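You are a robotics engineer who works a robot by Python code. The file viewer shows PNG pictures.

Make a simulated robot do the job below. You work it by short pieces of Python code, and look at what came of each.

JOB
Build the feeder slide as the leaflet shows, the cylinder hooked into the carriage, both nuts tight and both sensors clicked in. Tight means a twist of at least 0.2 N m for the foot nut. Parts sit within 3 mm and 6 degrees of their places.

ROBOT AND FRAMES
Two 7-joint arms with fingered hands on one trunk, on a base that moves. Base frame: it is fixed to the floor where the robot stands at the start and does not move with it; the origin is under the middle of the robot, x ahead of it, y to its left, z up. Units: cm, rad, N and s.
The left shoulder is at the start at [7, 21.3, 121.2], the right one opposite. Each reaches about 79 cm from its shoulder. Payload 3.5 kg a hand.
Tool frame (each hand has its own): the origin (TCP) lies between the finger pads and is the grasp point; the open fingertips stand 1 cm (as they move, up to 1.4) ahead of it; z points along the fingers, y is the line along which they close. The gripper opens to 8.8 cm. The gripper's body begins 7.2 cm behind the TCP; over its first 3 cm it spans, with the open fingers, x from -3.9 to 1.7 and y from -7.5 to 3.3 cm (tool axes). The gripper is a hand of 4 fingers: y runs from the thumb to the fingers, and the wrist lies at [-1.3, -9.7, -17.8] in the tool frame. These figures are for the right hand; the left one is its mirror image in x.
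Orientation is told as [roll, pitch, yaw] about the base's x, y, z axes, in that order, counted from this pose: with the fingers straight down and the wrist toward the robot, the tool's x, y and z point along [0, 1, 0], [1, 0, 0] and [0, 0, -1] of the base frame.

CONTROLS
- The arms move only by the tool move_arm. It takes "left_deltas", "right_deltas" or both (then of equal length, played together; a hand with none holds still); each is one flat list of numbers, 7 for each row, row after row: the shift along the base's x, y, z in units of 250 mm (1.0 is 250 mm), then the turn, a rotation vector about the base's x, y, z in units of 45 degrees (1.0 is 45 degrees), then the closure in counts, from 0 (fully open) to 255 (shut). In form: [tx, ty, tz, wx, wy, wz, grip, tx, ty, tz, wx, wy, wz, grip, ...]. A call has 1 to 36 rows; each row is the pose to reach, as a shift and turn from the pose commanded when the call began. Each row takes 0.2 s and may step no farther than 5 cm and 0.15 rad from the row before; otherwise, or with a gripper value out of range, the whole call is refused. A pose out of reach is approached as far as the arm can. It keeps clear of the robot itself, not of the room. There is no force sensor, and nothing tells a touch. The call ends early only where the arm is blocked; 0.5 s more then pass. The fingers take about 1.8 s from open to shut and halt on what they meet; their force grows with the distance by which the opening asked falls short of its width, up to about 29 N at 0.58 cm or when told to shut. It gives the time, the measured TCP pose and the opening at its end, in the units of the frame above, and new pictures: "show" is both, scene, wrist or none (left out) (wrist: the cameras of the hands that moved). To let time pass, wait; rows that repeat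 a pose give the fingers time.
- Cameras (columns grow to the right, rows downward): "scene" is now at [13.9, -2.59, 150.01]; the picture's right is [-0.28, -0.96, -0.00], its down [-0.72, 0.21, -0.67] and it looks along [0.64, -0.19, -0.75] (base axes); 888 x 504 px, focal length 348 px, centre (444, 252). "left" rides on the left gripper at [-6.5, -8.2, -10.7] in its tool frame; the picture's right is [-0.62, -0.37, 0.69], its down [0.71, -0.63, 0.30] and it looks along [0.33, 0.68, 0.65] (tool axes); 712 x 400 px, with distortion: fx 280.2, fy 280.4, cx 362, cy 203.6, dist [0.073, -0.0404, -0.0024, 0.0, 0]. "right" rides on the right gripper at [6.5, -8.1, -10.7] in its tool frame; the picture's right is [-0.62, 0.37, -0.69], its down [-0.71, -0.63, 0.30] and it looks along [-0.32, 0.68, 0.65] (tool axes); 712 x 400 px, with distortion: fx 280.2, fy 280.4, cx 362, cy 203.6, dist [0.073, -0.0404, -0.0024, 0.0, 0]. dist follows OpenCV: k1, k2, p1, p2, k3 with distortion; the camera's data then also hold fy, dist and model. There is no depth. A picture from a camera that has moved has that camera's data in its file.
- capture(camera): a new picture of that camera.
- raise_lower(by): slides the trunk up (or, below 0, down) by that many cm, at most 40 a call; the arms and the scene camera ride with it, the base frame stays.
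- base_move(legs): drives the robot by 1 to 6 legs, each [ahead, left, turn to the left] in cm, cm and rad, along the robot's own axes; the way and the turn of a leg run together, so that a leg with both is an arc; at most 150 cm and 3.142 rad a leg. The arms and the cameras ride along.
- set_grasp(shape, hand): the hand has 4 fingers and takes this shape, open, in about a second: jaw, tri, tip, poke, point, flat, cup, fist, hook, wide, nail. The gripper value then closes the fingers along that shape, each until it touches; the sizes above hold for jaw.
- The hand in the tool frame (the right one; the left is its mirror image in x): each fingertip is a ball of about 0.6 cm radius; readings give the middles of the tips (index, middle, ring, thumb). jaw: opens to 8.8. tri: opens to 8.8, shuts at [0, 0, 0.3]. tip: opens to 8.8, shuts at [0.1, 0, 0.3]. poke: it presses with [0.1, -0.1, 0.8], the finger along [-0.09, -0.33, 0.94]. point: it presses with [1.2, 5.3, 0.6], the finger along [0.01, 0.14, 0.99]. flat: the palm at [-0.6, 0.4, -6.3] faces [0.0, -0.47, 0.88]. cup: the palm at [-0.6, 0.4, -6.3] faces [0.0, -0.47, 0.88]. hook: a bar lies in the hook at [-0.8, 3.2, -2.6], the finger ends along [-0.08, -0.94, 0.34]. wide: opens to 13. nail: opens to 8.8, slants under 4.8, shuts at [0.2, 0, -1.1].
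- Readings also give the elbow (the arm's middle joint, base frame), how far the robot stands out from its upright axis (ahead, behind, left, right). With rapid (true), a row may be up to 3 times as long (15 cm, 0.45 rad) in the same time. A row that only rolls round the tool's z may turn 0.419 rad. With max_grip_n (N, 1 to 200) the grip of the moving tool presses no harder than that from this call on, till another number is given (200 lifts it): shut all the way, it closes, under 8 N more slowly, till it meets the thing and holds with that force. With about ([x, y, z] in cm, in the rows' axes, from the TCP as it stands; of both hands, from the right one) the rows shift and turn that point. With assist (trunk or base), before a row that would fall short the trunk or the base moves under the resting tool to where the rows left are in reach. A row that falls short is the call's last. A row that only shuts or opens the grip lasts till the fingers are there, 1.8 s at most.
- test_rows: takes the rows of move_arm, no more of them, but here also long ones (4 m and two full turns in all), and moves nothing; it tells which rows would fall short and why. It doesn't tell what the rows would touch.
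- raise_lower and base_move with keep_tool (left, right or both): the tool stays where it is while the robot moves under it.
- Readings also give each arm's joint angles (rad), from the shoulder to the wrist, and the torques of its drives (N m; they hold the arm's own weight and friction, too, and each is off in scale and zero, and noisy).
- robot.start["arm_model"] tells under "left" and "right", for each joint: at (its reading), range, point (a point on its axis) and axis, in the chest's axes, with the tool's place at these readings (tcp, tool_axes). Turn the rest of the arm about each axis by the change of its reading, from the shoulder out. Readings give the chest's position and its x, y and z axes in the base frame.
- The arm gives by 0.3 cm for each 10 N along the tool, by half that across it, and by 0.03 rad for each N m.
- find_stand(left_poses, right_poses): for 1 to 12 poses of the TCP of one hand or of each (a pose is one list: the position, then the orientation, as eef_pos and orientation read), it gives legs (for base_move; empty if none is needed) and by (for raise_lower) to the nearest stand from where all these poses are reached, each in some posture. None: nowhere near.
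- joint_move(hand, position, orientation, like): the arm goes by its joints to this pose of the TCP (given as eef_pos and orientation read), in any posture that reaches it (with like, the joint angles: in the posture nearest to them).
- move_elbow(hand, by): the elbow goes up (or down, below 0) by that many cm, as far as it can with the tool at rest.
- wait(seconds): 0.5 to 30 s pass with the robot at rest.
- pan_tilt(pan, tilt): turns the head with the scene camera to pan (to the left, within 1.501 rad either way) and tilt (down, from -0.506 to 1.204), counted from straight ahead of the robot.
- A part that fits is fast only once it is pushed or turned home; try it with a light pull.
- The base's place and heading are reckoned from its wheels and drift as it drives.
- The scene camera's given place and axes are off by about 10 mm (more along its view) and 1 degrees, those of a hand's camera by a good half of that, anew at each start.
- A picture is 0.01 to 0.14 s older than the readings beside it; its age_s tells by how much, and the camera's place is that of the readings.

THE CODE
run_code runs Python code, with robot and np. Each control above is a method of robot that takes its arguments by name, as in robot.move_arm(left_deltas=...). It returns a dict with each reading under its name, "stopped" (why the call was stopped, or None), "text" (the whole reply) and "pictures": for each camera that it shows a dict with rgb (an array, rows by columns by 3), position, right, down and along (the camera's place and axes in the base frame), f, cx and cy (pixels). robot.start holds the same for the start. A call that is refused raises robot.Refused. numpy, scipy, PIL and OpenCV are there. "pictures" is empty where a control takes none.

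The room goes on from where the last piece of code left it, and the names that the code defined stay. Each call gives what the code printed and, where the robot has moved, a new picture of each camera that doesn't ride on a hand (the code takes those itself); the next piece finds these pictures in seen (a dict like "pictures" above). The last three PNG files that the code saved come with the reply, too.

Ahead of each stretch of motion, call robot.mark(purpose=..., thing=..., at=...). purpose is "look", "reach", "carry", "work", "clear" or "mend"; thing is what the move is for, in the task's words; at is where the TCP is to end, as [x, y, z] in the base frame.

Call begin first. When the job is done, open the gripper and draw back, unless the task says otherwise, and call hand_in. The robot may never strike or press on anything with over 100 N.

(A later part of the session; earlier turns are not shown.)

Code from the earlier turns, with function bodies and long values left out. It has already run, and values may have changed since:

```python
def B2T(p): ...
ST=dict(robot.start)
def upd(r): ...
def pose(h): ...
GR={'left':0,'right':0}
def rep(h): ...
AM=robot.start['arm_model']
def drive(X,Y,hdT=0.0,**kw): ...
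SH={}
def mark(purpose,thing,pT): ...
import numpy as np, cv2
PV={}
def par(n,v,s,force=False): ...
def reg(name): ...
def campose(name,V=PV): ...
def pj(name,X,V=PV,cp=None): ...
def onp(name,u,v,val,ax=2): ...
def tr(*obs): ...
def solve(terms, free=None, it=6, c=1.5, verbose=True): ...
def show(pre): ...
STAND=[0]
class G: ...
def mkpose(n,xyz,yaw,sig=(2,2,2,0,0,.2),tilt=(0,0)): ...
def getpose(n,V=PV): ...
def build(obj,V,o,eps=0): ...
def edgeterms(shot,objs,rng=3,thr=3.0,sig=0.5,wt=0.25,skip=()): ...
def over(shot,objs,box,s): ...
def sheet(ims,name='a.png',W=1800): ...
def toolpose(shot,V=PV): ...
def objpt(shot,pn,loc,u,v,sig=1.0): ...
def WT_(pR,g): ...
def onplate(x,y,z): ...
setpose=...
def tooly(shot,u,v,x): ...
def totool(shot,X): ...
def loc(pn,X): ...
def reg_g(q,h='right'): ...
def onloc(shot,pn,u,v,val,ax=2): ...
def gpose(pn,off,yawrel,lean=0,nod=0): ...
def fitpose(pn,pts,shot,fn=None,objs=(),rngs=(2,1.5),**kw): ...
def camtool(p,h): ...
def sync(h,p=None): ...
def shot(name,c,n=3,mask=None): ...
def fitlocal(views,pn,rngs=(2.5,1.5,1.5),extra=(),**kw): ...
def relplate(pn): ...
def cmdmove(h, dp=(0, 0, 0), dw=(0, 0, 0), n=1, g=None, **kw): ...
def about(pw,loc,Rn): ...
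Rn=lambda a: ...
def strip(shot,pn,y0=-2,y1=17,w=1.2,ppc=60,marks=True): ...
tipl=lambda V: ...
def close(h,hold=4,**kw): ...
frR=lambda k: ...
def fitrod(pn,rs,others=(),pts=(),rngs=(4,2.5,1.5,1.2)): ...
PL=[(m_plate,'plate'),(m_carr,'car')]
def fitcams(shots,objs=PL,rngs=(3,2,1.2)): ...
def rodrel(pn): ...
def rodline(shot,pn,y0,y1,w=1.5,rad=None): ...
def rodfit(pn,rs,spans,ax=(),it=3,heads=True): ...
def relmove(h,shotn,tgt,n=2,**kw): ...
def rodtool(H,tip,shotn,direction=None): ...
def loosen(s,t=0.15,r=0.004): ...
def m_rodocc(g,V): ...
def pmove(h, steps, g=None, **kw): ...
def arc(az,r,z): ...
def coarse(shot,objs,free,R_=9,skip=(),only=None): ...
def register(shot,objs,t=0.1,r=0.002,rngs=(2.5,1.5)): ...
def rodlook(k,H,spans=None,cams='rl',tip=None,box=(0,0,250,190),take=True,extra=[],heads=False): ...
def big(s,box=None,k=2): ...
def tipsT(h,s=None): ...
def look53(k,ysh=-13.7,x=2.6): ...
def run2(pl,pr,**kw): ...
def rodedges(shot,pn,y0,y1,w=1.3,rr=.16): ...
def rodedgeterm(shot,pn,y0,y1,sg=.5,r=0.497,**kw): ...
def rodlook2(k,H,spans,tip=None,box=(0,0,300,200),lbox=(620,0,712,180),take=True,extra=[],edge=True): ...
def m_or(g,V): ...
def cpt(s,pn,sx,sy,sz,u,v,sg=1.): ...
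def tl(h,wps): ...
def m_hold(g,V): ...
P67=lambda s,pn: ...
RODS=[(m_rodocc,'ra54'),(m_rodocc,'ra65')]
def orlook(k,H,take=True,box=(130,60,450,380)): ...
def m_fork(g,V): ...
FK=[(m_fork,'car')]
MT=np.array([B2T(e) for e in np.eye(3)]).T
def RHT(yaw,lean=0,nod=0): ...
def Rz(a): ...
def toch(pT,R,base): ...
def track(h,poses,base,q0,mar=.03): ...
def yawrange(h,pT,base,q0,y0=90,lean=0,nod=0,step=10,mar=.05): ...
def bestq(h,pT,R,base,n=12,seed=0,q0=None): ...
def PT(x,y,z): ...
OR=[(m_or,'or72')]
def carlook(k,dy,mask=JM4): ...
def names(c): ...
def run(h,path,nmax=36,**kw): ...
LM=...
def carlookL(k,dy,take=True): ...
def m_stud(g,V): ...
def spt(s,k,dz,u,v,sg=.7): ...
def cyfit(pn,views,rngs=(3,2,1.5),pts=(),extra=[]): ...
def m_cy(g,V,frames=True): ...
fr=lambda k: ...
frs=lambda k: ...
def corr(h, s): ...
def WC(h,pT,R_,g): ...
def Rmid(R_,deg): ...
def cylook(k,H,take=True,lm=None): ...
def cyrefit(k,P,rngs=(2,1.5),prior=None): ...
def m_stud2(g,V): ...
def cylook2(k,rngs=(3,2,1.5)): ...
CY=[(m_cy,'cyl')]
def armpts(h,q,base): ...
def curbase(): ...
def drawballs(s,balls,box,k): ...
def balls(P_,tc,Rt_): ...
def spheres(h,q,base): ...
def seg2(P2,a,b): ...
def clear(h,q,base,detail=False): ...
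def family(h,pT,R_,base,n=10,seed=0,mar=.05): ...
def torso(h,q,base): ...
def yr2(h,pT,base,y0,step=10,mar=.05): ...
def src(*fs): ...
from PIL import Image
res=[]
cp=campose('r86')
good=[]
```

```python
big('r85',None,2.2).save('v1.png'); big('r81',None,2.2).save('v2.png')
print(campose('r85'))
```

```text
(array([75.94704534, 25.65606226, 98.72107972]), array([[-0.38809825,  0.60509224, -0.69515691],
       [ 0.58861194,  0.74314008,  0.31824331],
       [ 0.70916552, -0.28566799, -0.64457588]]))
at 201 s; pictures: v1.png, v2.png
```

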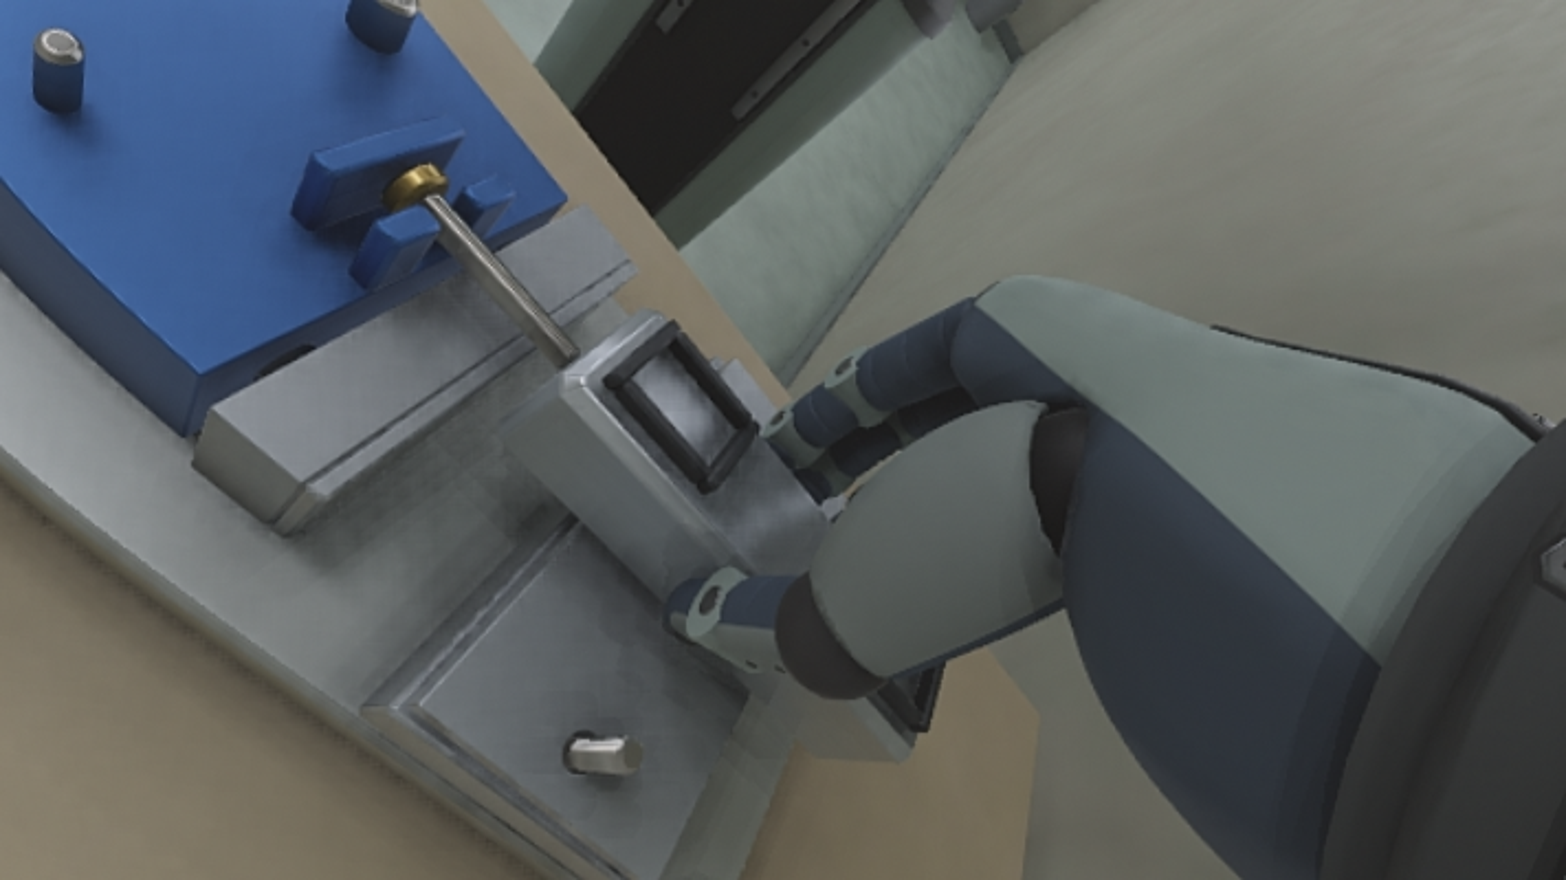

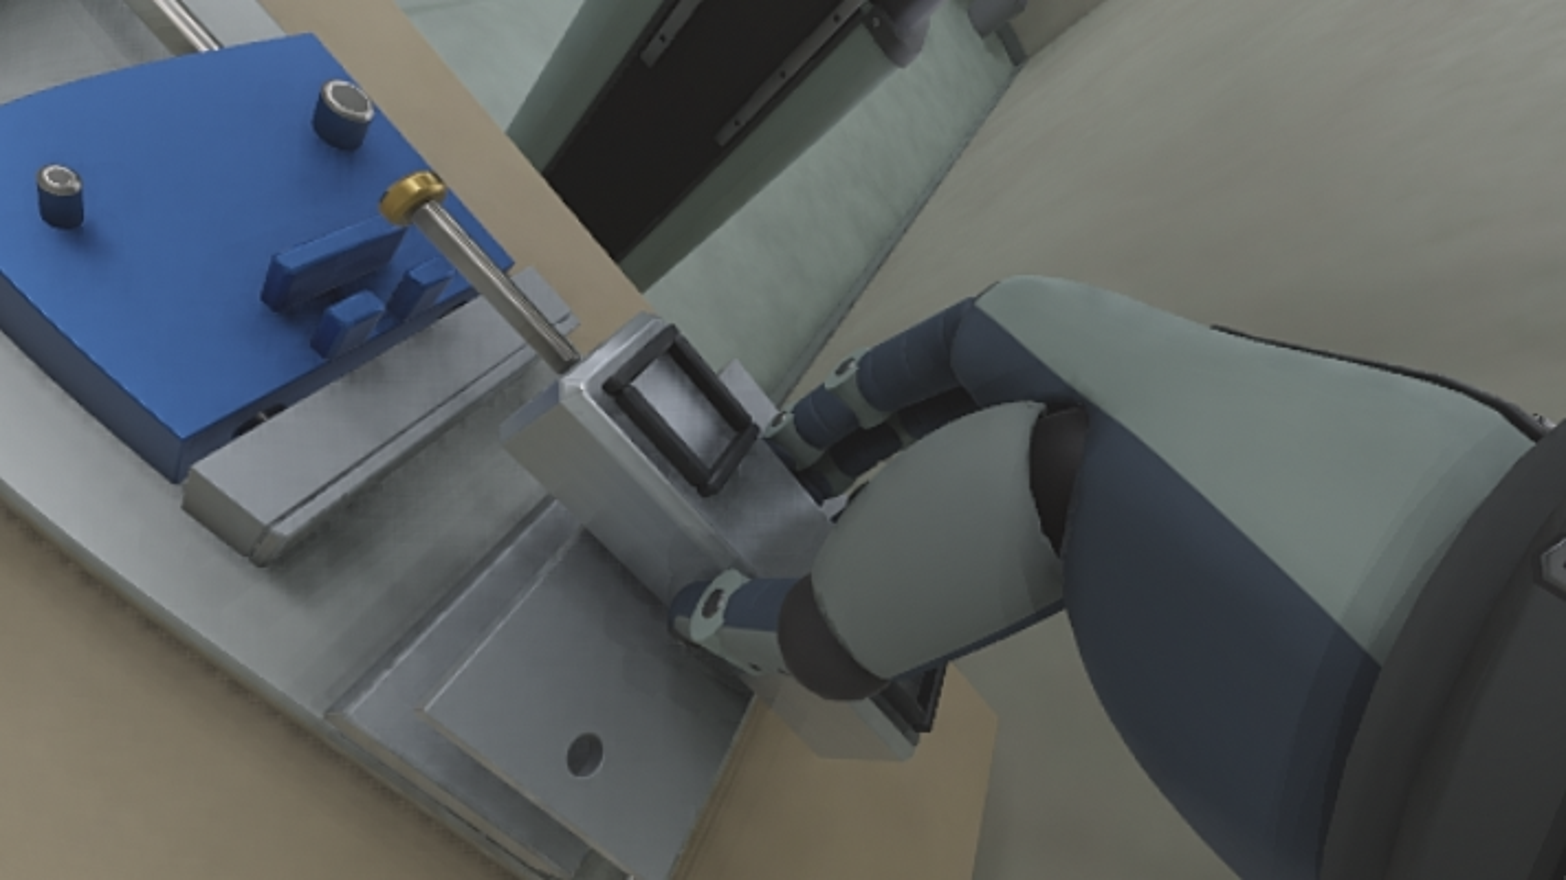

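```python
import time
t0=time.time()
def bestclear(pT,yaws,base,n=8,lean=0,nod=0):
    best=(-9,None,None,None)
    for y in yaws:
        for q in family('right',pT,RHT(y,lean,nod),base,n=n):
            c=clear('right',q,base)
            if min(c)>best[0]: best=(round(min(c),1),y,q.round(2),np.round(c,1))
    return best
for base in [(45,6,1.05,0),(45,6,1.05,4),(45,8,1.05,4),(45,6,1.2,4)]:
    print(base)
    for nm,p_,ys in (('nut2',(107.7,31,84.7),(90,100)),('sen1',(108.4,36.9,83.6),(90,100))):
        print('  ',nm,bestclear(np.array(p_),ys,base))
    print('   near',yr2('right',np.array([63.2,31.4,89.3]),base,150),'far',yr2('right',np.array([72.7,31.5,89.3]),base,120),time.time()-t0)
```

```text
(45, 6, 1.05, 0)
   nut2 (np.float64(2.3), 90, array([ 1.88,  0.9 ,  0.22,  1.31, -0.18, -0.33, -1.31]), array([2.3, 2.9]))
   sen1 (np.float64(2.2), 90, array([ 1.69,  0.76,  0.37,  1.05, -0.18, -0.41, -1.2 ]), array([2.3, 2.2]))
   near [60, 260] far [-130, 250] 1.90205717086792
(45, 6, 1.05, 4)
   nut2 (np.float64(2.3), 90, array([ 1.69,  0.88,  0.32,  1.2 , -0.24, -0.33, -1.31]), array([2.3, 2.9]))
   sen1 (np.float64(2.1), 90, array([ 1.5 ,  0.74,  0.5 ,  0.91, -0.19, -0.42, -1.23]), array([2.1, 2.2]))
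   near [70, 250] far [-130, 250] 2.8285019397735596
(45, 8, 1.05, 4)
   nut2 (np.float64(2.3), 90, array([ 1.73,  0.93,  0.29,  1.25, -0.23, -0.32, -1.35]), array([2.3, 2.9]))
   sen1 (np.float64(2.2), 90, array([ 1.55,  0.78,  0.42,  0.99, -0.23, -0.39, -1.23]), array([2.7, 2.2]))
   near [100, 250] far [80, 250] 3.5227787494659424
(45, 6, 1.2, 4)
   nut2 (np.float64(2.3), 90, array([ 1.81,  1.14,  0.26,  1.31, -0.18, -0.31, -1.43]), array([2.3, 3. ]))
   sen1 (np.float64(2.3), 90, array([ 1.57,  0.99,  0.47,  1.08, -0.17, -0.37, -1.32]), array([2.7, 2.3]))
   near [100, 260] far [80, 260] 4.275352716445923
at 201 s; pictures: none, as the robot has not moved
```

```python
def arcbases(b0,b1,n=10):
    X0,Y0,h0,_=b0; X1,Y1,h1,dz=b1; th=h1-h0; d=Rz(-h0)[:2,:2]@np.array([X1-X0,Y1-Y0])
    Vm=lambda th:np.eye(2) if abs(th)<1e-4 else np.array([[np.sin(th)/th,-(1-np.cos(th))/th],[(1-np.cos(th))/th,np.sin(th)/th]])
    leg=np.linalg.solve(Vm(th),d); out=[]
    for s in np.linspace(0,1,n+1):
        p_=np.array([X0,Y0])+Rz(h0)[:2,:2]@Vm(th*s)@leg*s; out.append((p_[0],p_[1],h0+th*s,dz))
    return out
for h in ('right','left'):
    p_,R_=pose(h); pT=B2T(p_)+[0,0,4]; RTb=MT@R_; q=np.array(ST[h+'_joint angles'])
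    for b in arcbases(curbase(),(45,6,1.05,4),8):
        q,e=track(h,[(pT,RTb)],b,q)[0]; P_,_,_=armpts(h,q,b)
        print(h,np.round(b,2),q.round(2),round(e,2),'elbow',P_[3].round(0),clear(h,q,b,True),round(torso(h,q,b),1))
print(AM['right']['range'])
```

```text
right [28.24 15.64  0.25  4.  ] [ 2.28  0.9   0.3   1.43  0.21 -0.52 -1.41] 0.0 elbow [ 62. -21. 135.] {'panel': (np.float64(10.9), 7), 'wedge': (np.float64(19.4), 7), 'wall': (np.float64(18.2), 7), 'lwall': (np.float64(62.0), 0)} 39.4
right [29.83 13.74  0.35  4.  ] [ 2.53  1.06  0.14  1.61  0.32 -0.41 -1.46] 0.0 elbow [ 63. -24. 136.] {'panel': (np.float64(10.8), 7), 'wedge': (np.float64(19.4), 7), 'wall': (np.float64(18.2), 7), 'lwall': (np.float64(62.6), 0)} 37.0
right [31.61 12.    0.45  4.  ] [ 2.94  1.19 -0.17  1.78  0.45 -0.32 -1.51] 0.0 elbow [ 64. -27. 135.] {'panel': (np.float64(10.8), 7), 'wedge': (np.float64(19.3), 7), 'wall': (np.float64(18.2), 7), 'lwall': (np.float64(62.8), 0)} 34.6
right [33.55 10.46  0.55  4.  ] [ 2.92  0.8  -0.71  1.94 -0.22 -0.28 -1.24] 0.0 elbow [ 68. -20. 143.] {'panel': (np.float64(10.8), 7), 'wedge': (np.float64(19.3), 7), 'wall': (np.float64(18.2), 7), 'lwall': (np.float64(62.7), 0)} 32.3
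right [35.64  9.11  0.65  4.  ] [ 2.93  0.68 -0.99  2.06 -0.47 -0.21 -1.22] 0.0 elbow [ 71. -17. 145.] {'panel': (np.float64(10.7), 7), 'wedge': (np.float64(19.3), 7), 'wall': (np.float64(18.2), 7), 'lwall': (np.float64(62.3), 0)} 30.0
right [37.85  7.99  0.75  4.  ] [ 2.94  0.62 -1.24  2.18 -0.65 -0.16 -1.27] 0.0 elbow [ 75. -14. 147.] {'panel': (np.float64(10.7), 7), 'wedge': (np.float64(19.2), 7), 'wall': (np.float64(18.2), 7), 'lwall': (np.float64(61.5), 0)} 27.9
right [40.16  7.09  0.85  4.  ] [ 2.94  0.61 -1.5   2.27 -0.81 -0.15 -1.36] 0.0 elbow [ 78. -11. 147.] {'panel': (np.float64(10.6), 7), 'wedge': (np.float64(19.2), 7), 'wall': (np.float64(18.2), 7), 'lwall': (np.float64(60.3), 0)} 25.8
right [42.55  6.42  0.95  4.  ] [ 2.94  0.63 -1.77  2.35 -0.97 -0.17 -1.48] 0.0 elbow [ 82.  -9. 147.] {'panel': (np.float64(10.6), 7), 'wedge': (np.float64(19.1), 7), 'wall': (np.float64(18.2), 7), 'lwall': (np.float64(58.9), 0)} 24.0
right [45.    6.    1.05  4.  ] [ 2.94  0.71 -2.05  2.4  -1.15 -0.21 -1.6 ] 0.0 elbow [ 87.  -7. 145.] {'panel': (np.float64(10.5), 7), 'wedge': (np.float64(19.1), 7), 'wall': (np.float64(18.2), 7), 'lwall': (np.float64(57.1), 0)} 22.3
left [28.24 15.64  0.25  4.  ] [ 2.64  0.21 -0.17  2.28 -0.34  0.15 -0.75] 0.01 elbow [ 44.  48. 149.] {'panel': (np.float64(20.1), 7), 'wedge': (np.float64(23.5), 7), 'wall': (np.float64(43.8), 7), 'lwall': (np.float64(8.9), 1)} 19.3
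left [29.83 13.74  0.35  4.  ] [ 2.61  0.19 -0.12  2.23 -0.36  0.1  -0.78] 0.0 elbow [ 43.  47. 148.] {'panel': (np.float64(20.0), 7), 'wedge': (np.float64(23.5), 7), 'wall': (np.float64(43.7), 7), 'lwall': (np.float64(9.0), 1)} 19.7
left [31.61 12.    0.45  4.  ] [ 2.57  0.16 -0.07  2.17 -0.38  0.05 -0.81] 0.0 elbow [ 43.  46. 148.] {'panel': (np.float64(20.0), 7), 'wedge': (np.float64(23.5), 7), 'wall': (np.float64(43.7), 7), 'lwall': (np.float64(9.2), 1)} 20.1
left [33.55 10.46  0.55  4.  ] [ 2.54  0.14 -0.02  2.12 -0.4   0.   -0.84] 0.0 elbow [ 42.  45. 147.] {'panel': (np.float64(20.0), 7), 'wedge': (np.float64(23.5), 7), 'wall': (np.float64(43.7), 7), 'lwall': (np.float64(9.3), 1)} 20.4
left [35.64  9.11  0.65  4.  ] [ 2.51  0.11  0.02  2.07 -0.42 -0.04 -0.87] 0.0 elbow [ 42.  44. 147.] {'panel': (np.float64(20.0), 7), 'wedge': (np.float64(23.5), 7), 'wall': (np.float64(43.7), 7), 'lwall': (np.float64(9.5), 1)} 20.6
left [37.85  7.99  0.75  4.  ] [ 2.49  0.08  0.07  2.03 -0.43 -0.09 -0.89] 0.0 elbow [ 42.  43. 147.] {'panel': (np.float64(20.0), 7), 'wedge': (np.float64(23.5), 7), 'wall': (np.float64(43.7), 7), 'lwall': (np.float64(9.6), 1)} 20.7
left [40.16  7.09  0.85  4.  ] [ 2.47  0.04  0.11  1.98 -0.45 -0.13 -0.92] 0.0 elbow [ 42.  42. 146.] {'panel': (np.float64(20.0), 7), 'wedge': (np.float64(23.5), 7), 'wall': (np.float64(43.7), 7), 'lwall': (np.float64(9.8), 1)} 20.8
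left [42.55  6.42  0.95  4.  ] [ 2.45  0.01  0.15  1.94 -0.47 -0.17 -0.95] 0.0 elbow [ 42.  41. 146.] {'panel': (np.float64(20.0), 7), 'wedge': (np.float64(23.5), 7), 'wall': (np.float64(43.7), 7), 'lwall': (np.float64(10.0), 1)} 20.8
left [45.    6.    1.05  4.  ] [ 2.43 -0.03  0.19  1.91 -0.49 -0.21 -0.98] 0.0 elbow [ 42.  41. 145.] {'panel': (np.float64(20.0), 7), 'wedge': (np.float64(23.5), 7), 'wall': (np.float64(43.7), 7), 'lwall': (np.float64(10.2), 1)} 20.7
[[-1.15192, 2.96706], [-0.40143, 2.56563], [-2.56563, 2.56563], [0.03491, 2.51327], [-1.46608, 1.46608], [-2.00713, 2.00713], [-3.00197, 3.00197]]
at 201 s; pictures: none, as the robot has not moved
```

```python
B1=(45,6,1.05,4)
for y in (50,65,80,95):
    qs=family('right',np.array([110.1,-8.1,84.7]),RHT(y),B1,n=6)
    print(y,[ (q.round(2).tolist(),np.round(clear('right',q,B1),1).tolist()) for q in qs[:2]])
for pT,y in (((97,-5,97),70),((100,-5,98),80),((101,-6,100),80),((98,-4,95),80),((100,-8,96),80)):
    q=np.array(ST['right_joint angles']); out=[]
    for b in arcbases(curbase(),B1,8):
        q,e=track('right',[(np.array(pT,float),RHT(y))]*2,b,q)[-1]; out.append((q.round(2),round(e,2),clear('right',q,b)))
    print(pT,y,out[0],out[-1],sep='\n   ')
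```

```text
50 [([1.91, 2.19, 0.88, 1.45, 0.59, -0.19, -2.09], [17.3, -0.1]), ([2.67, 1.36, -1.28, 1.41, -0.8, -0.1, -1.13], [17.3, -0.1])]
65 [([1.82, 2.06, 0.83, 1.31, 0.55, -0.45, -2.24], [20.2, 0.5]), ([2.64, 1.43, -1.23, 1.24, -0.87, -0.33, -1.25], [20.2, 0.5])]
80 [([1.75, 1.92, 0.74, 1.17, 0.5, -0.7, -2.38], [21.4, 1.4]), ([2.51, 1.5, -1.05, 1.06, -0.91, -0.58, -1.37], [19.9, 1.4])]
95 [([1.68, 1.76, 0.6, 1.03, 0.36, -0.95, -2.46], [20.8, -0.3]), ([2.24, 1.57, -0.62, 0.91, -0.79, -0.89, -1.6], [19.6, -0.3])]
(97, -5, 97)
   70
   (array([ 1.74,  0.67,  0.51,  0.78, -0.06, -0.94, -1.51]), np.float64(0.0), (np.float64(9.014197955694826), np.float64(13.903800999526595)))
   (array([ 2.94,  0.9 , -1.7 ,  2.1 , -0.96, -0.25, -1.64]), np.float64(0.0), (np.float64(8.739674032165789), np.float64(13.858523867791533)))
(100, -5, 98)
   80
   (array([ 1.46,  0.48,  0.71,  0.12, -0.01, -1.39, -1.67]), np.float64(13.47), (np.float64(9.281270547305736), np.float64(12.965650911730975)))
   (array([-0.64,  2.22,  1.59,  1.87, -1.32, -0.3 , -1.5 ]), np.float64(0.01), (np.float64(9.411796973403385), np.float64(11.482031930670923)))
(101, -6, 100)
   80
   (array([ 1.67,  0.63,  0.6 ,  0.56,  0.01, -1.18, -1.67]), np.float64(3.02), (np.float64(9.011606973243147), np.float64(14.016530912670376)))
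   (array([ 2.94,  0.87, -1.66,  1.87, -1.  , -0.48, -1.55]), np.float64(0.0), (np.float64(10.162297582430025), np.float64(10.4716239197818)))
(98, -4, 95)
   80
   (array([ 1.45,  0.5 ,  0.7 ,  0.27,  0.  , -1.27, -1.7 ]), np.float64(0.27), (np.float64(8.583046106759236), np.float64(13.783033615439777)))
   (array([ 2.94,  0.96, -1.6 ,  1.99, -0.88, -0.34, -1.71]), np.float64(0.0), (np.float64(8.491540392264646), np.float64(13.4715974157051)))
(100, -8, 96)
   80
   (array([ 1.59,  0.67,  0.63,  0.56,  0.01, -1.15, -1.74]), np.float64(3.11), (np.float64(11.173351026130844), np.float64(15.126263330282256)))
   (array([ 2.94,  1.01, -1.71,  1.82, -1.02, -0.44, -1.62]), np.float64(0.0), (np.float64(12.476577083560636), np.float64(11.471608615433448)))
at 201 s; pictures: none, as the robot has not moved
```

```python
b0=curbase(); b0=(b0[0],b0[1],b0[2],4); BA=(40,4.5,0.45,4)
qr=np.array(ST['right_joint angles']); ql=np.array(ST['left_joint angles'])
pl_,Rl_=pose('left'); pl_=B2T(pl_)+[0,0,4]; Rl_=MT@Rl_
for b in arcbases(b0,BA,4):
    P_,tc,Rr_=armpts('right',qr,b); ql,e=track('left',[(pl_,Rl_)],b,ql)[0]
    print(np.round(b,2),tc.round(1),{k:float(v[0]) for k,v in clear('right',qr,b,True).items()},'L',ql.round(2),round(e,2))
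for b in arcbases(BA,B1,6):
    qr,e=track('right',[(tc,Rr_)],b,qr)[0]; ql,e2=track('left',[(pl_,Rl_)],b,ql)[0]
    print(np.round(b,2),qr.round(2),round(e,2),armpts('right',qr,b)[0][3].round(0),{k:float(v[0]) for k,v in clear('right',qr,b,True).items()},'L',ql.round(2),round(e2,2))
```

```text
[28.24 15.64  0.25  4.  ] [ 91.3  -8.6 103.4] {'panel': 11.4, 'wedge': 20.0, 'wall': 18.8, 'lwall': 62.0} L [ 2.64  0.21 -0.17  2.28 -0.34  0.15 -0.75] 0.01
[30.96 12.63  0.3   4.  ] [ 95.2  -8.4 103.4] {'panel': 11.3, 'wedge': 19.8, 'wall': 15.0, 'lwall': 64.3} L [ 2.65  0.26 -0.23  2.28 -0.38  0.1  -0.86] 0.0
[33.84  9.77  0.35  4.  ] [ 99.   -8.  103.4] {'panel': 11.8, 'wedge': 20.1, 'wall': 11.3, 'lwall': 66.5} L [ 2.67  0.31 -0.29  2.28 -0.41  0.04 -0.97] 0.0
[36.85  7.06  0.4   4.  ] [102.8  -7.4 103.4] {'panel': 12.8, 'wedge': 20.8, 'wall': 7.6, 'lwall': 66.4} L [ 2.68  0.35 -0.34  2.26 -0.43 -0.03 -1.06] 0.0
[40.    4.5   0.45  4.  ] [106.6  -6.6 103.4] {'panel': 14.5, 'wedge': 21.9, 'wall': 3.9, 'lwall': 65.5} L [ 2.69  0.39 -0.39  2.24 -0.46 -0.1  -1.15] 0.0
[40.    4.5   0.45  4.  ] [ 2.32  0.91  0.28  1.45  0.23 -0.51 -1.42] 0.0 [ 80. -26. 136.] {'panel': 14.5, 'wedge': 21.8, 'wall': 3.8, 'lwall': 65.4} L [ 2.69  0.39 -0.39  2.24 -0.46 -0.1  -1.15] 0.0
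[40.88  4.54  0.55  4.  ] [ 2.56  1.08  0.11  1.57  0.33 -0.46 -1.5 ] 0.0 [ 80. -27. 135.] {'panel': 14.4, 'wedge': 21.8, 'wall': 3.8, 'lwall': 65.3} L [ 2.63  0.34 -0.27  2.19 -0.45 -0.11 -1.11] 0.0
[41.76  4.66  0.65  4.  ] [ 2.94  1.11 -0.31  1.67  0.29 -0.44 -1.5 ] 0.02 [ 81. -26. 136.] {'panel': 14.4, 'wedge': 21.7, 'wall': 3.8, 'lwall': 65.3} L [ 2.58  0.27 -0.15  2.14 -0.45 -0.12 -1.08] 0.0
[42.61  4.87  0.75  4.  ] [ 2.93  0.87 -0.8   1.75 -0.27 -0.44 -1.27] 0.0 [ 83. -20. 142.] {'panel': 14.4, 'wedge': 21.7, 'wall': 3.8, 'lwall': 64.6} L [ 2.53  0.21 -0.05  2.09 -0.45 -0.14 -1.05] 0.0
[43.45  5.17  0.85  4.  ] [ 2.93  0.79 -1.1   1.79 -0.56 -0.41 -1.21] 0.01 [ 85. -15. 143.] {'panel': 14.4, 'wedge': 21.7, 'wall': 3.8, 'lwall': 62.3} L [ 2.49  0.14  0.04  2.03 -0.46 -0.16 -1.03] 0.0
[44.24  5.54  0.95  4.  ] [ 2.94  0.78 -1.37  1.81 -0.78 -0.39 -1.19] 0.0 [ 87. -11. 143.] {'panel': 14.3, 'wedge': 21.6, 'wall': 3.8, 'lwall': 59.8} L [ 2.45  0.07  0.13  1.97 -0.46 -0.19 -1.01] 0.0
[45.    6.    1.05  4.  ] [ 2.94  0.81 -1.63  1.79 -0.98 -0.37 -1.18] 0.0 [ 89.  -7. 143.] {'panel': 14.3, 'wedge': 21.6, 'wall': 3.8, 'lwall': 57.1} L [ 2.42 -0.    0.21  1.91 -0.46 -0.22 -0.99] 0.0
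at 201 s; pictures: none, as the robot has not moved
```

```python
mark('reach','first thumb nut',(110.1,-8.1,84.7))
upd(robot.set_grasp(shape='tri',hand='right')); GR['right']=0; print(ST['right_fingertips'])
r=drive(40,4.5,0.45,keep_tool='left')
STAND[0]=2
for k,v,s in (('x',PV['st1.x'],.5),('y',PV['st1.y'],.5),('z',PV['st1.z'],.1),('a',PV['st1.a'],.01)): par('st2.'+k,v,s)
for h in ('left','right'): sync(h); rep(h)
shot('r87','right',3); shot('s87','scene',3); shot('l87','left',3)
big('r87',None,2.2).save('v1.png'); big('s87',None,2).save('v2.png'); big('l87',None,2).save('v3.png')
```

```text
[[0.79, 4.88, 0.31], [-0.72, 5.0, 0.4], [-2.15, -0.55, -4.26], [-0.03, -4.85, 0.25]]
leg [  7.25894643 -14.51308149] 0.20199999999999999
None [40.91072379  4.58597636  0.        ] [40.07, -9.44, 0.116] [61.4, 26.5, 41.6, 51.3]
left T [ 66.14  45.91 100.9 ] rpy(deg) [  0.2   0.1 -14.3] w 8.8 q [2.719, 0.387, -0.4, 2.272, -0.452, -0.087, -1.159] elbowT [ 44.  43. 144.] tau [7.73, -4.5, 1.84, -3.34, -0.79, 0.21, 0.13] t 205.5
right T [107.53  -6.13  99.23] rpy(deg) [-0.3  0.3 61.7] w 8.32 q [2.327, 0.918, 0.278, 1.459, 0.229, -0.513, -1.421] elbowT [ 80. -25. 131.] tau [11.03, -6.12, 4.06, -4.32, -0.64, 0.09, 0.07] t 205.5
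at 206 s; pictures: scene, v1.png, v2.png, v3.png
```

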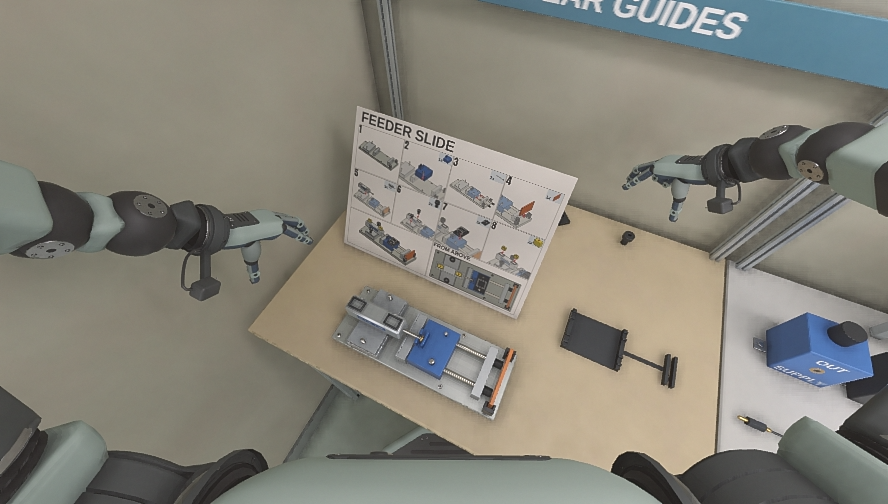

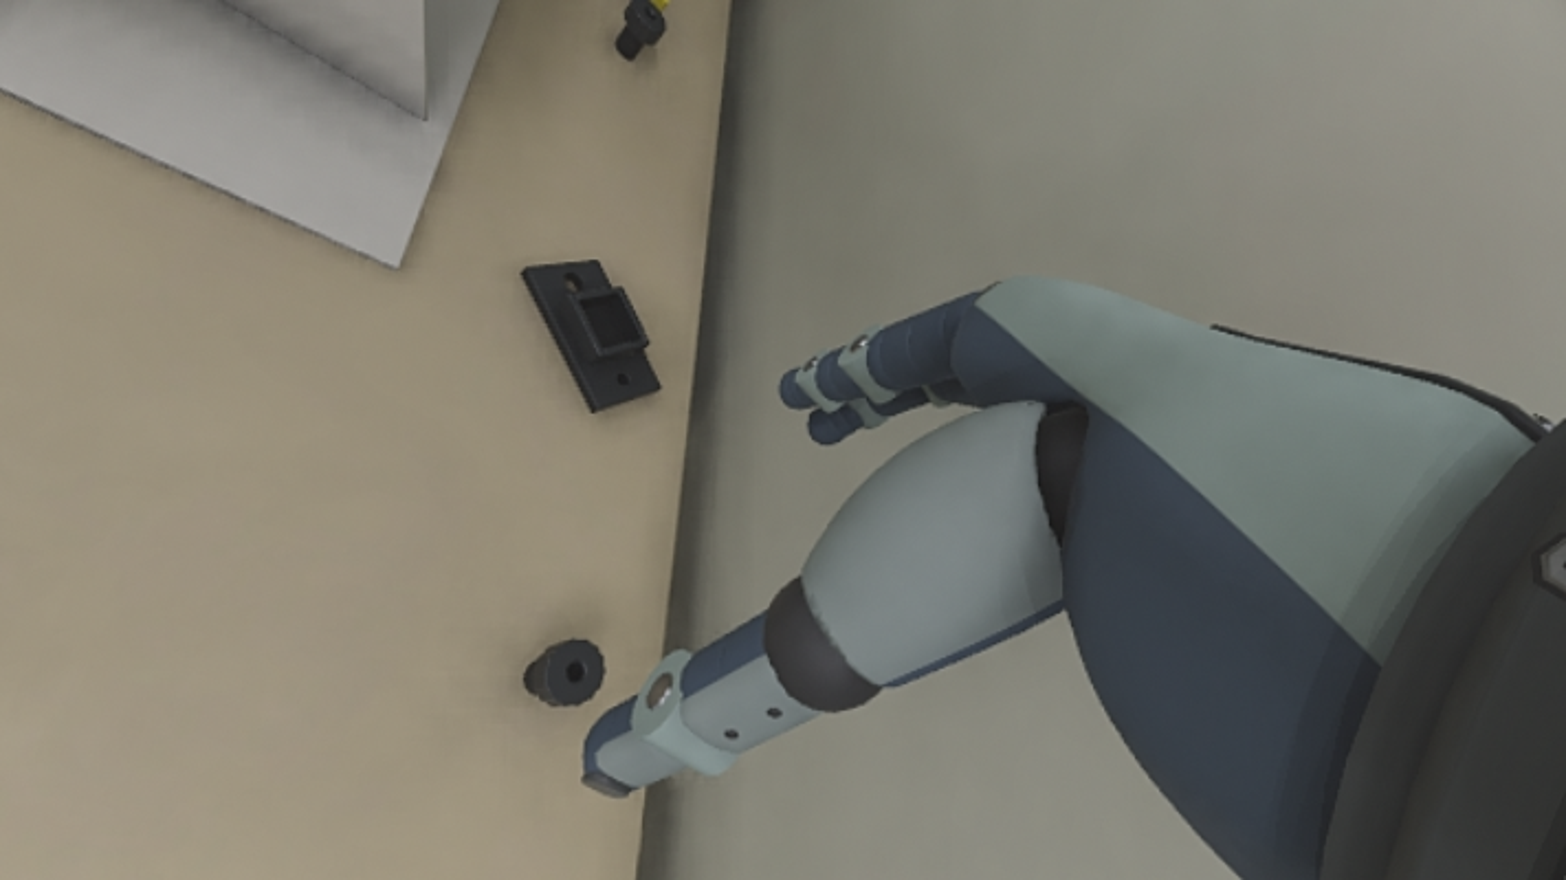

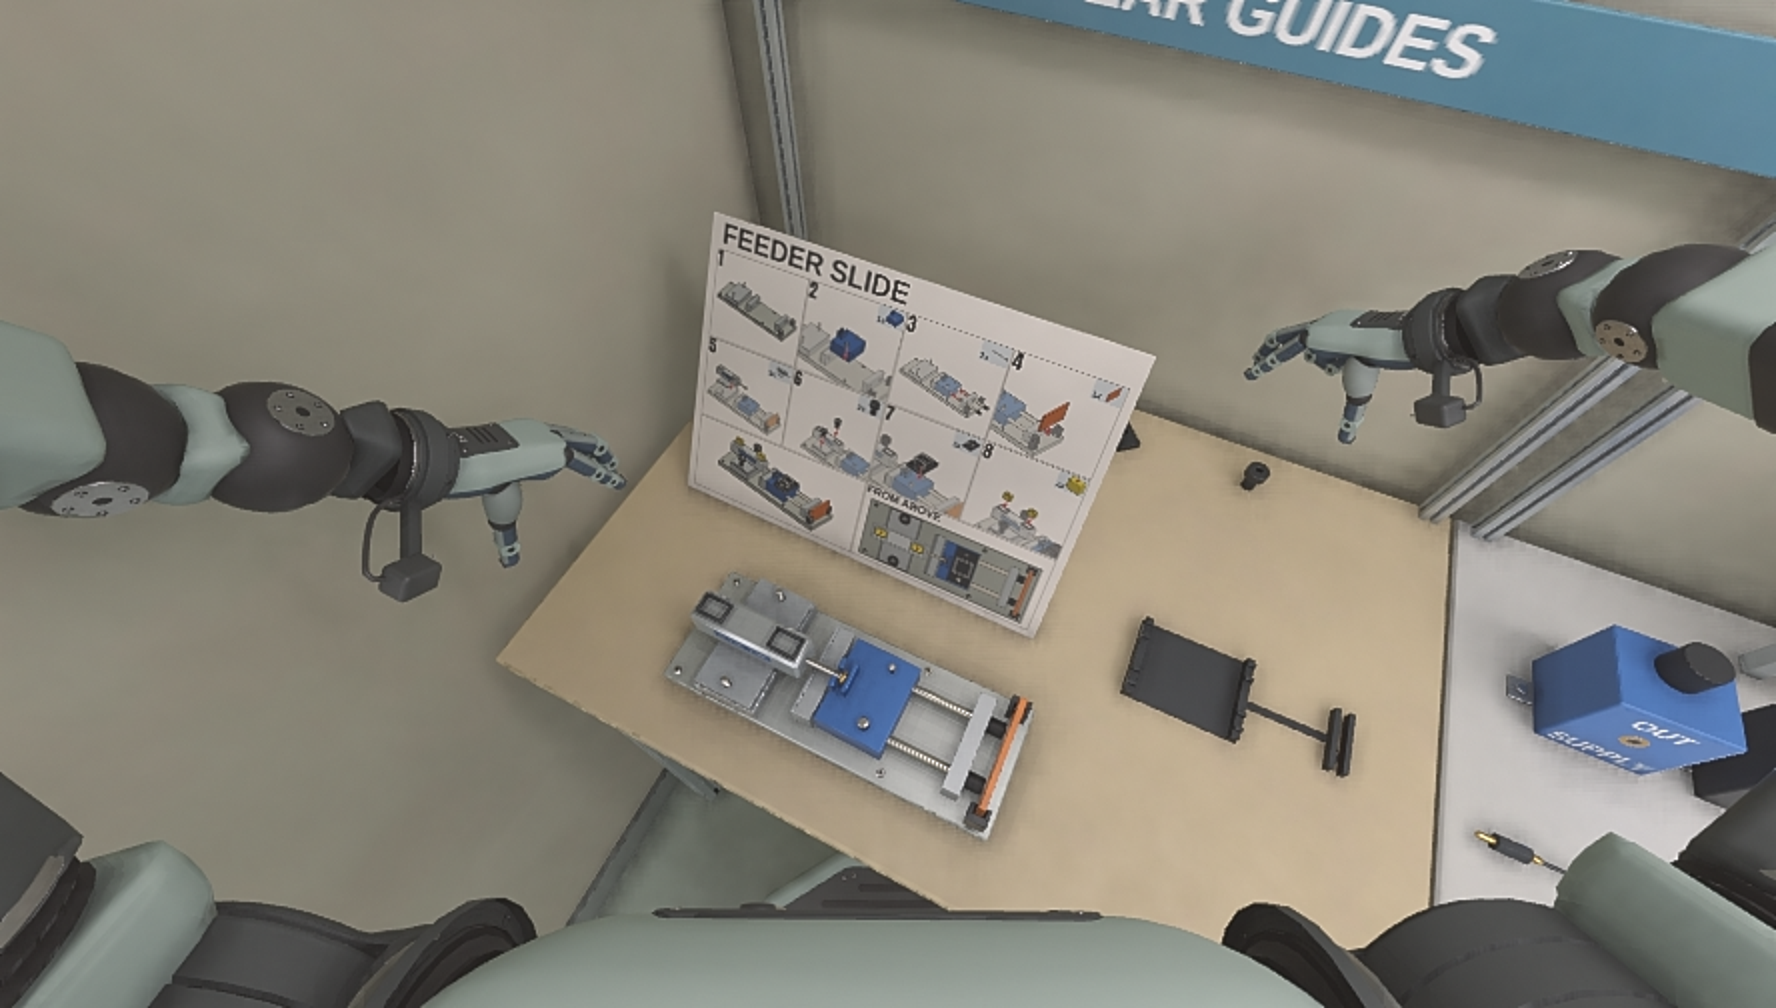

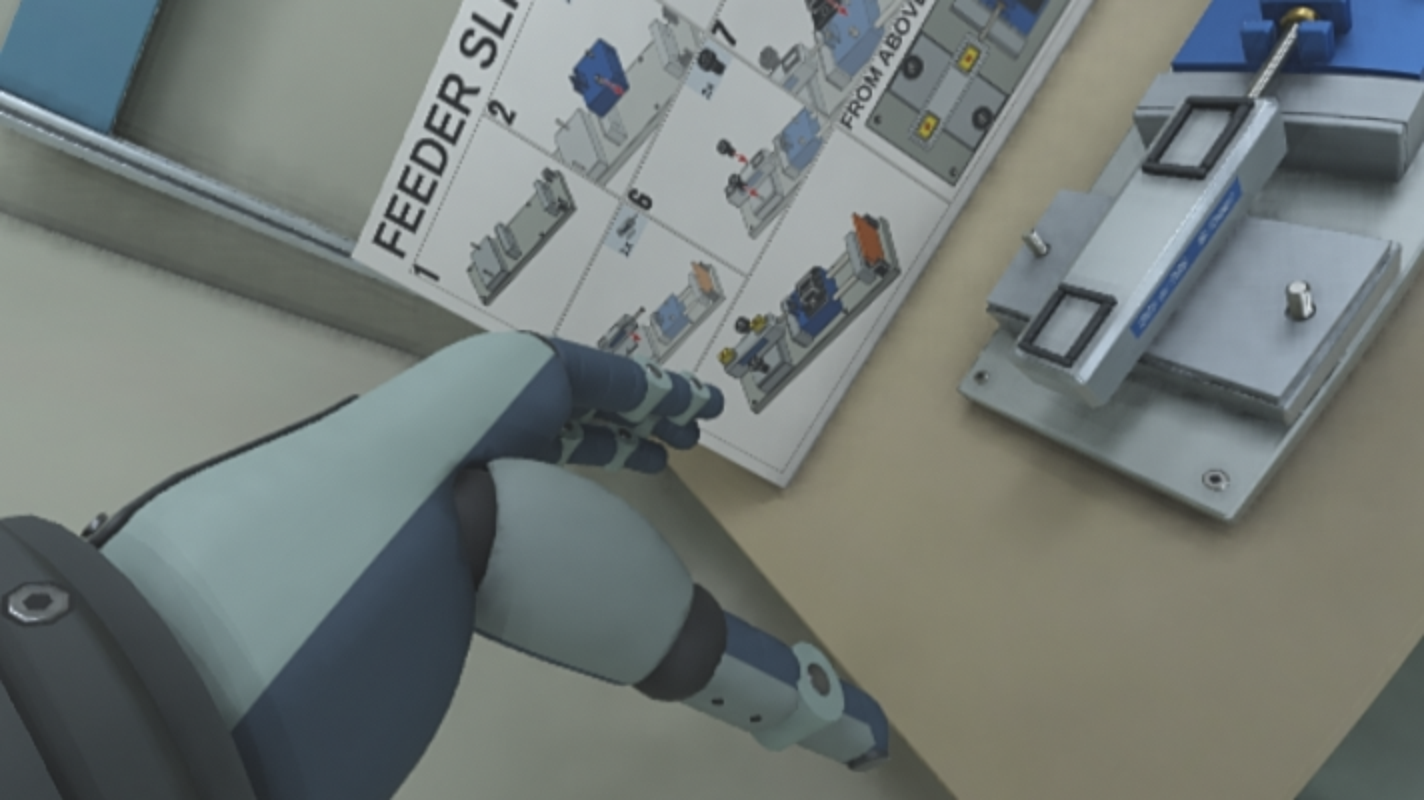

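```python
ALL=PL+FK+CY+OR+RODS
SH['l87']['mask']=LM
fr=lambda k:k.startswith('st2.')
for s in ('l87','s87','r87'): reg(s)
print(coarse('l87',PL+CY,fr))
for rg in (3,2,1.5):
    solve(edgeterms('l87',PL+CY+FK,rg)+edgeterms('s87',ALL,rg),free=lambda k:k.startswith(('st2.','l87.','s87.')),it=2,verbose=False)
show('st2'); show('l87'); show('s87')
sheet([over('l87',ALL,(460,0,712,280),3),over('s87',ALL,(320,270,540,430),4)],'v1.png')
def boost(s,box,k,gam=.5):
    a=SH[s]['rgb'][box[1]:box[3],box[0]:box[2]].astype(np.float32); a=255*(np.clip(a,0,255)/255)**gam
    im=Image.fromarray(a.astype(np.uint8)); return im.resize((im.width*k,im.height*k),Image.BICUBIC)
sheet([boost('r87',(225,280,290,335),12),boost('s87',(610,222,645,252),20),boost('r87',(225,105,315,195),9)],'v2.png')
```

```text
[-1.   1.5]
st2.x=-0.19(0.05) st2.y=-0.17(0.04) st2.z=-0.07(0.04) st2.a=-0.0039(0.0014)
l87.t0=0.01(0.04) l87.r0=-0.0008(0.0012) l87.t1=-0.02(0.04) l87.r1=-0.0005(0.0013) l87.t2=0.02(0.04) l87.r2=0.0005(0.0012)
s87.t0=-0.01(0.04) s87.r0=0.0007(0.0008) s87.t1=0.01(0.04) s87.r1=0.0011(0.0009) s87.t2=-0.01(0.04) s87.r2=0.0003(0.0012)
at 206 s; pictures: v1.png, v2.png
```

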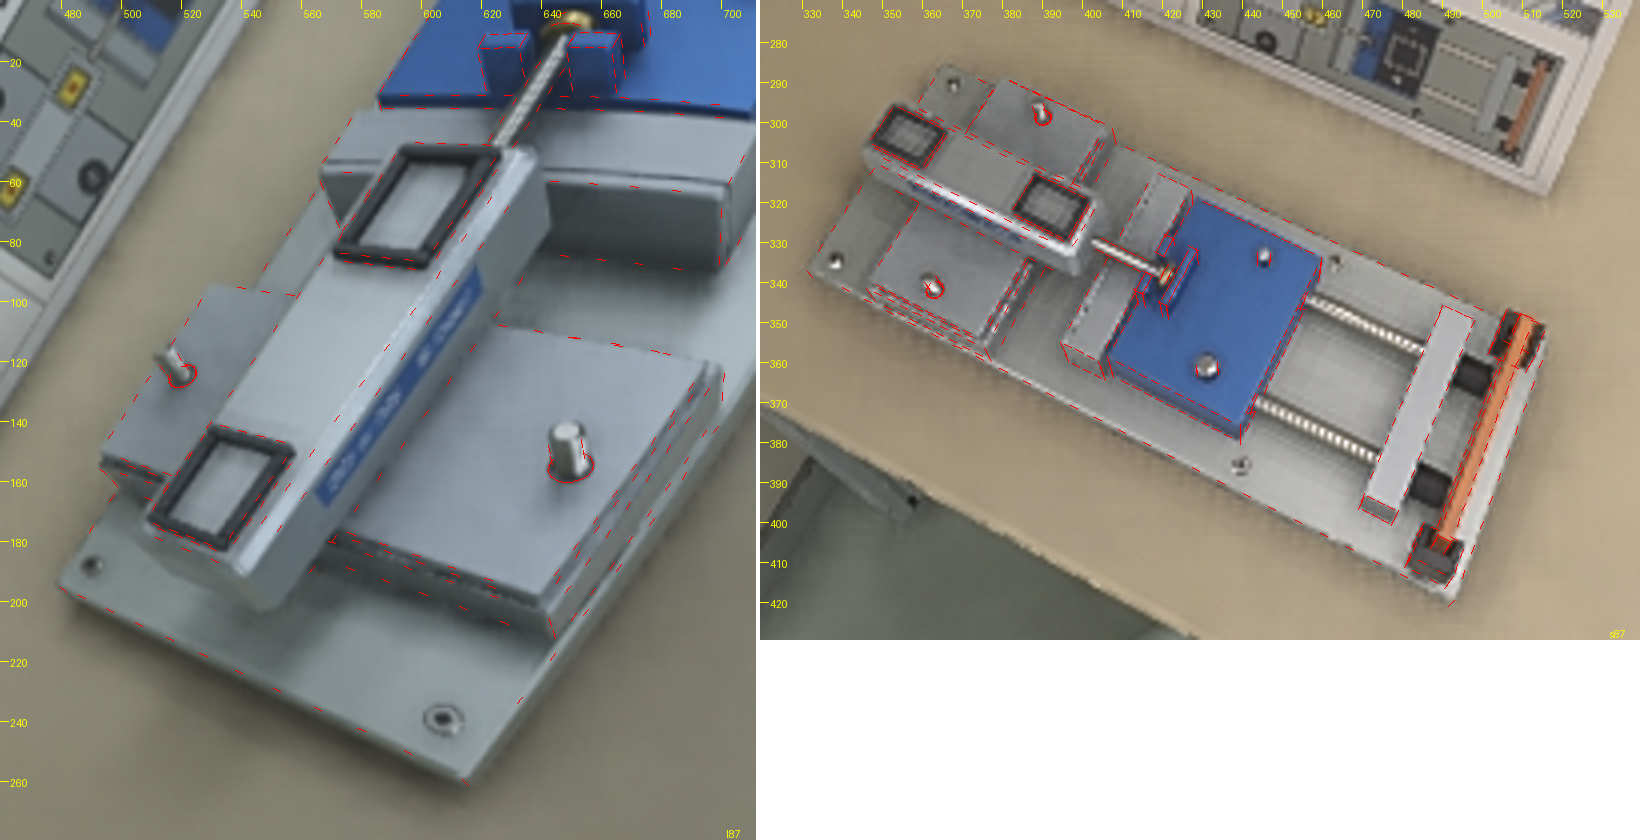

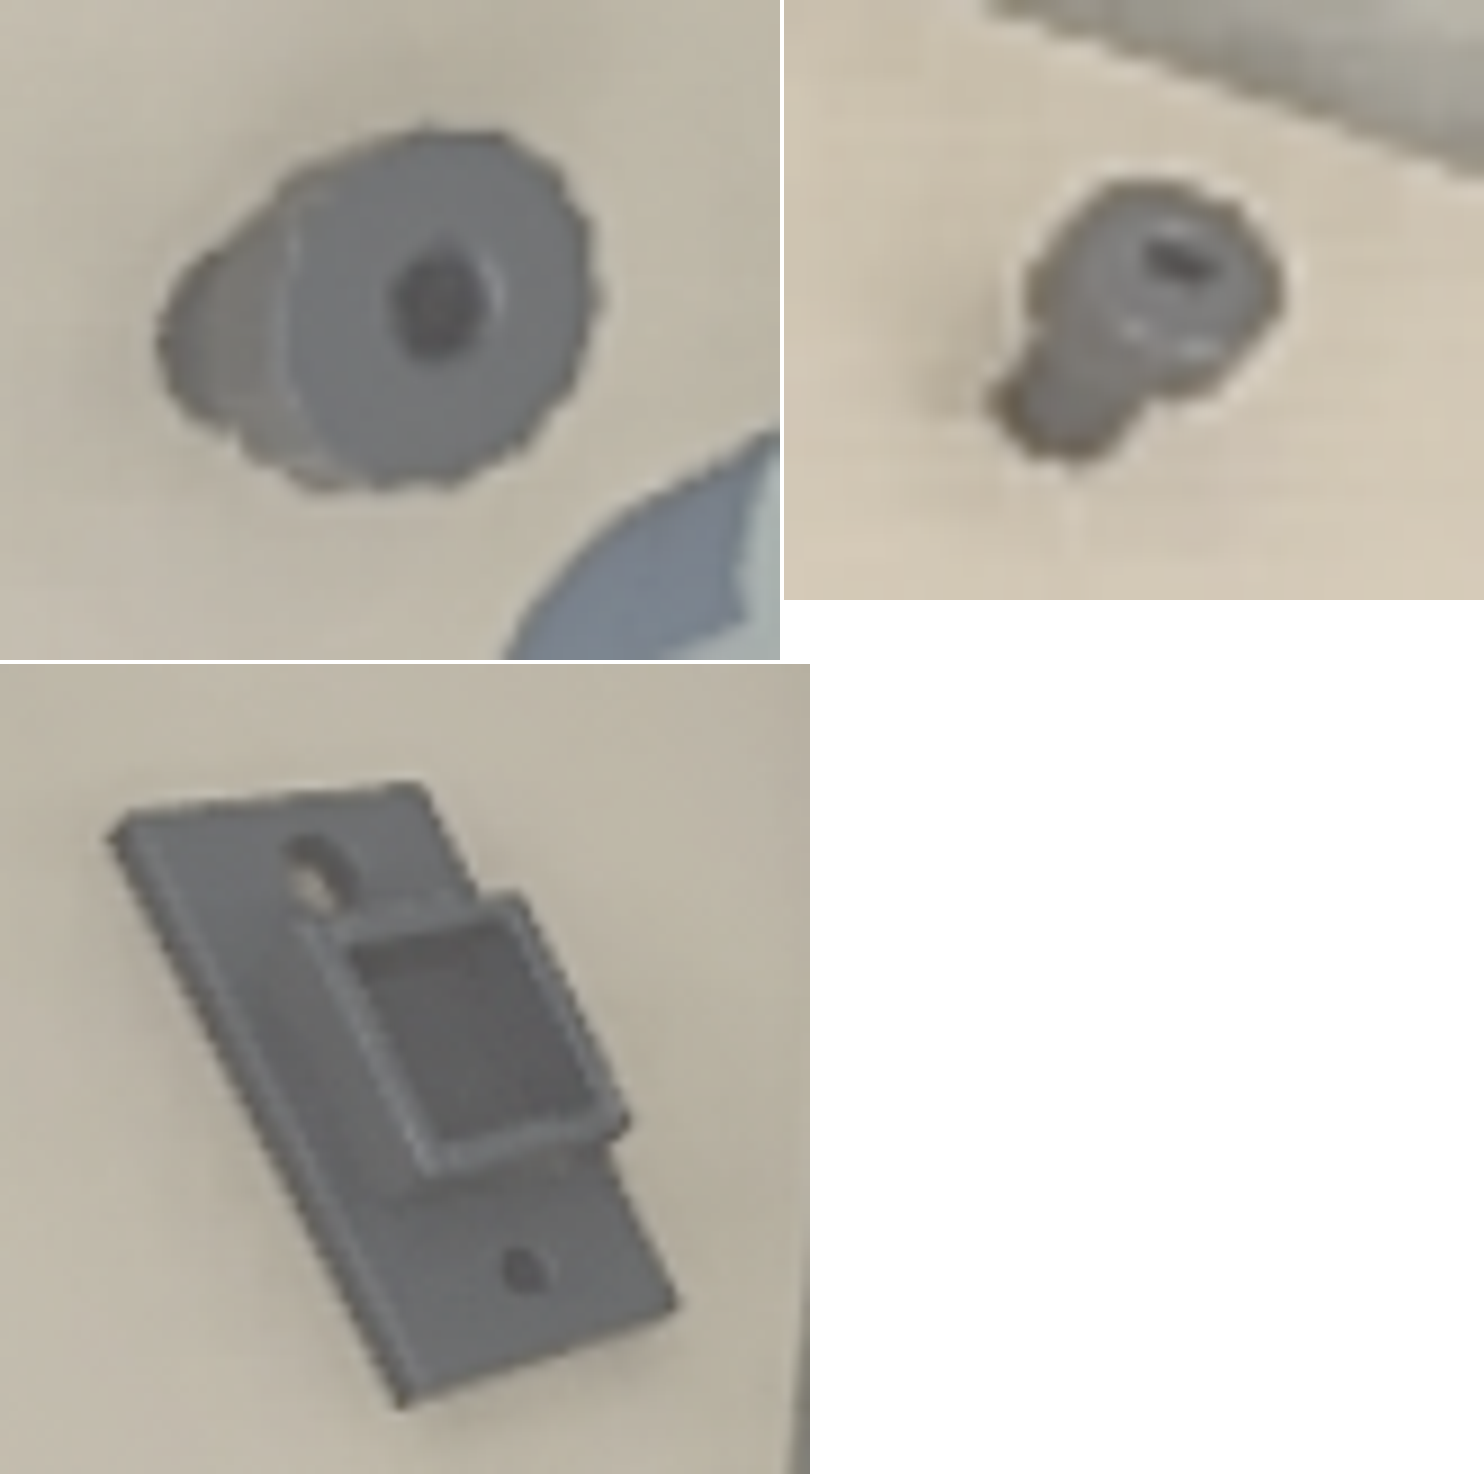

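```python
for k,v,s in (('rs',.7,.2),('hs',1.9,.4),('rk',1.25,.2),('h',3.1,.4),('rh',.35,.1)): par('N.'+k,v,s)
def m_nut(g,V):
    N=lambda k:V['N.'+k]
    g.cyl([0,0,.02],[0,0,N('hs')],N('rs')-.01,0,'stem'); g.cyl([0,0,N('hs')+.02],[0,0,N('h')-.02],N('rk')-.02,0,'knob')
    g.cyl([0,0,.1],[0,0,N('hs')-.1],N('rs'),6,'stem',occ=False); g.cyl([0,0,N('hs')+.1],[0,0,N('h')-.1],N('rk'),4,'knob',occ=False)
    g.circ([0,0,0],2,N('rs'),20,'stem'); g.circ([0,0,N('hs')],2,N('rk'),28,'knob'); g.circ([0,0,N('h')],2,N('rk'),28,'top'); g.circ([0,0,N('h')],2,N('rh'),12,'hole')
ZT=82.08
mkpose('n1',(110.1,-8.1,ZT),0,(1,1,.08,1e-4,1e-4,1e-4)); N1=[(m_nut,'n1')]
print(onp('r87',261.3,305.2,ZT+3.1,2),onp('s87',629.6,234.8,ZT+3.1,2),tr)
T_=[objpt('r87','n1',lambda V:[0,0,V['N.h']],261.3,305.2),objpt('s87','n1',lambda V:[0,0,V['N.h']],629.3,234.6),objpt('s87','n1',[0,0,0],624.2,241.3)]
fr=lambda k:k.startswith(('n1.','N.','r87.'))
solve(T_,free=fr,it=3,verbose=False)
for rg in (2.5,2,1.5): solve(edgeterms('r87',N1,rg)+edgeterms('s87',N1,rg),free=fr,it=2,verbose=False)
show('n1'); show('N.'); show('r87')
sheet([over('r87',N1,(225,280,290,335),12),over('s87',N1,(610,222,645,252),20),over('s86',N1,(598,170,633,200),20)],'v1.png')
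for u,v in ((333,2),(322,120),(309,240),(292,395)): print('edge',onp('r87',u,v,ZT,2))
```

```text
[110.37  -8.3   85.18] [110.25  -8.02  85.18] <function tr at 0x7f77af053880>
n1.x=110.60(0.07) n1.y=-8.11(0.03) n1.z=82.01(0.07) n1.rx=0.0000(0.0001) n1.ry=0.0000(0.0001) n1.a=0.0000(0.0001)
N.rs=0.8545(0.0451) N.hs=1.68(0.14) N.rk=1.2420(0.0154) N.h=2.69(0.11) N.rh=0.3568(0.0264)
r87.t0=0.02(0.04) r87.r0=0.0016(0.0014) r87.t1=0.08(0.03) r87.r1=-0.0004(0.0014) r87.t2=0.01(0.04) r87.r2=0.0004(0.0015)
edge [115.92  46.14  82.08]
edge [116.25  18.33  82.08]
edge [116.32  -0.18  82.08]
edge [116.51 -15.38  82.08]
at 206 s; pictures: v1.png
```

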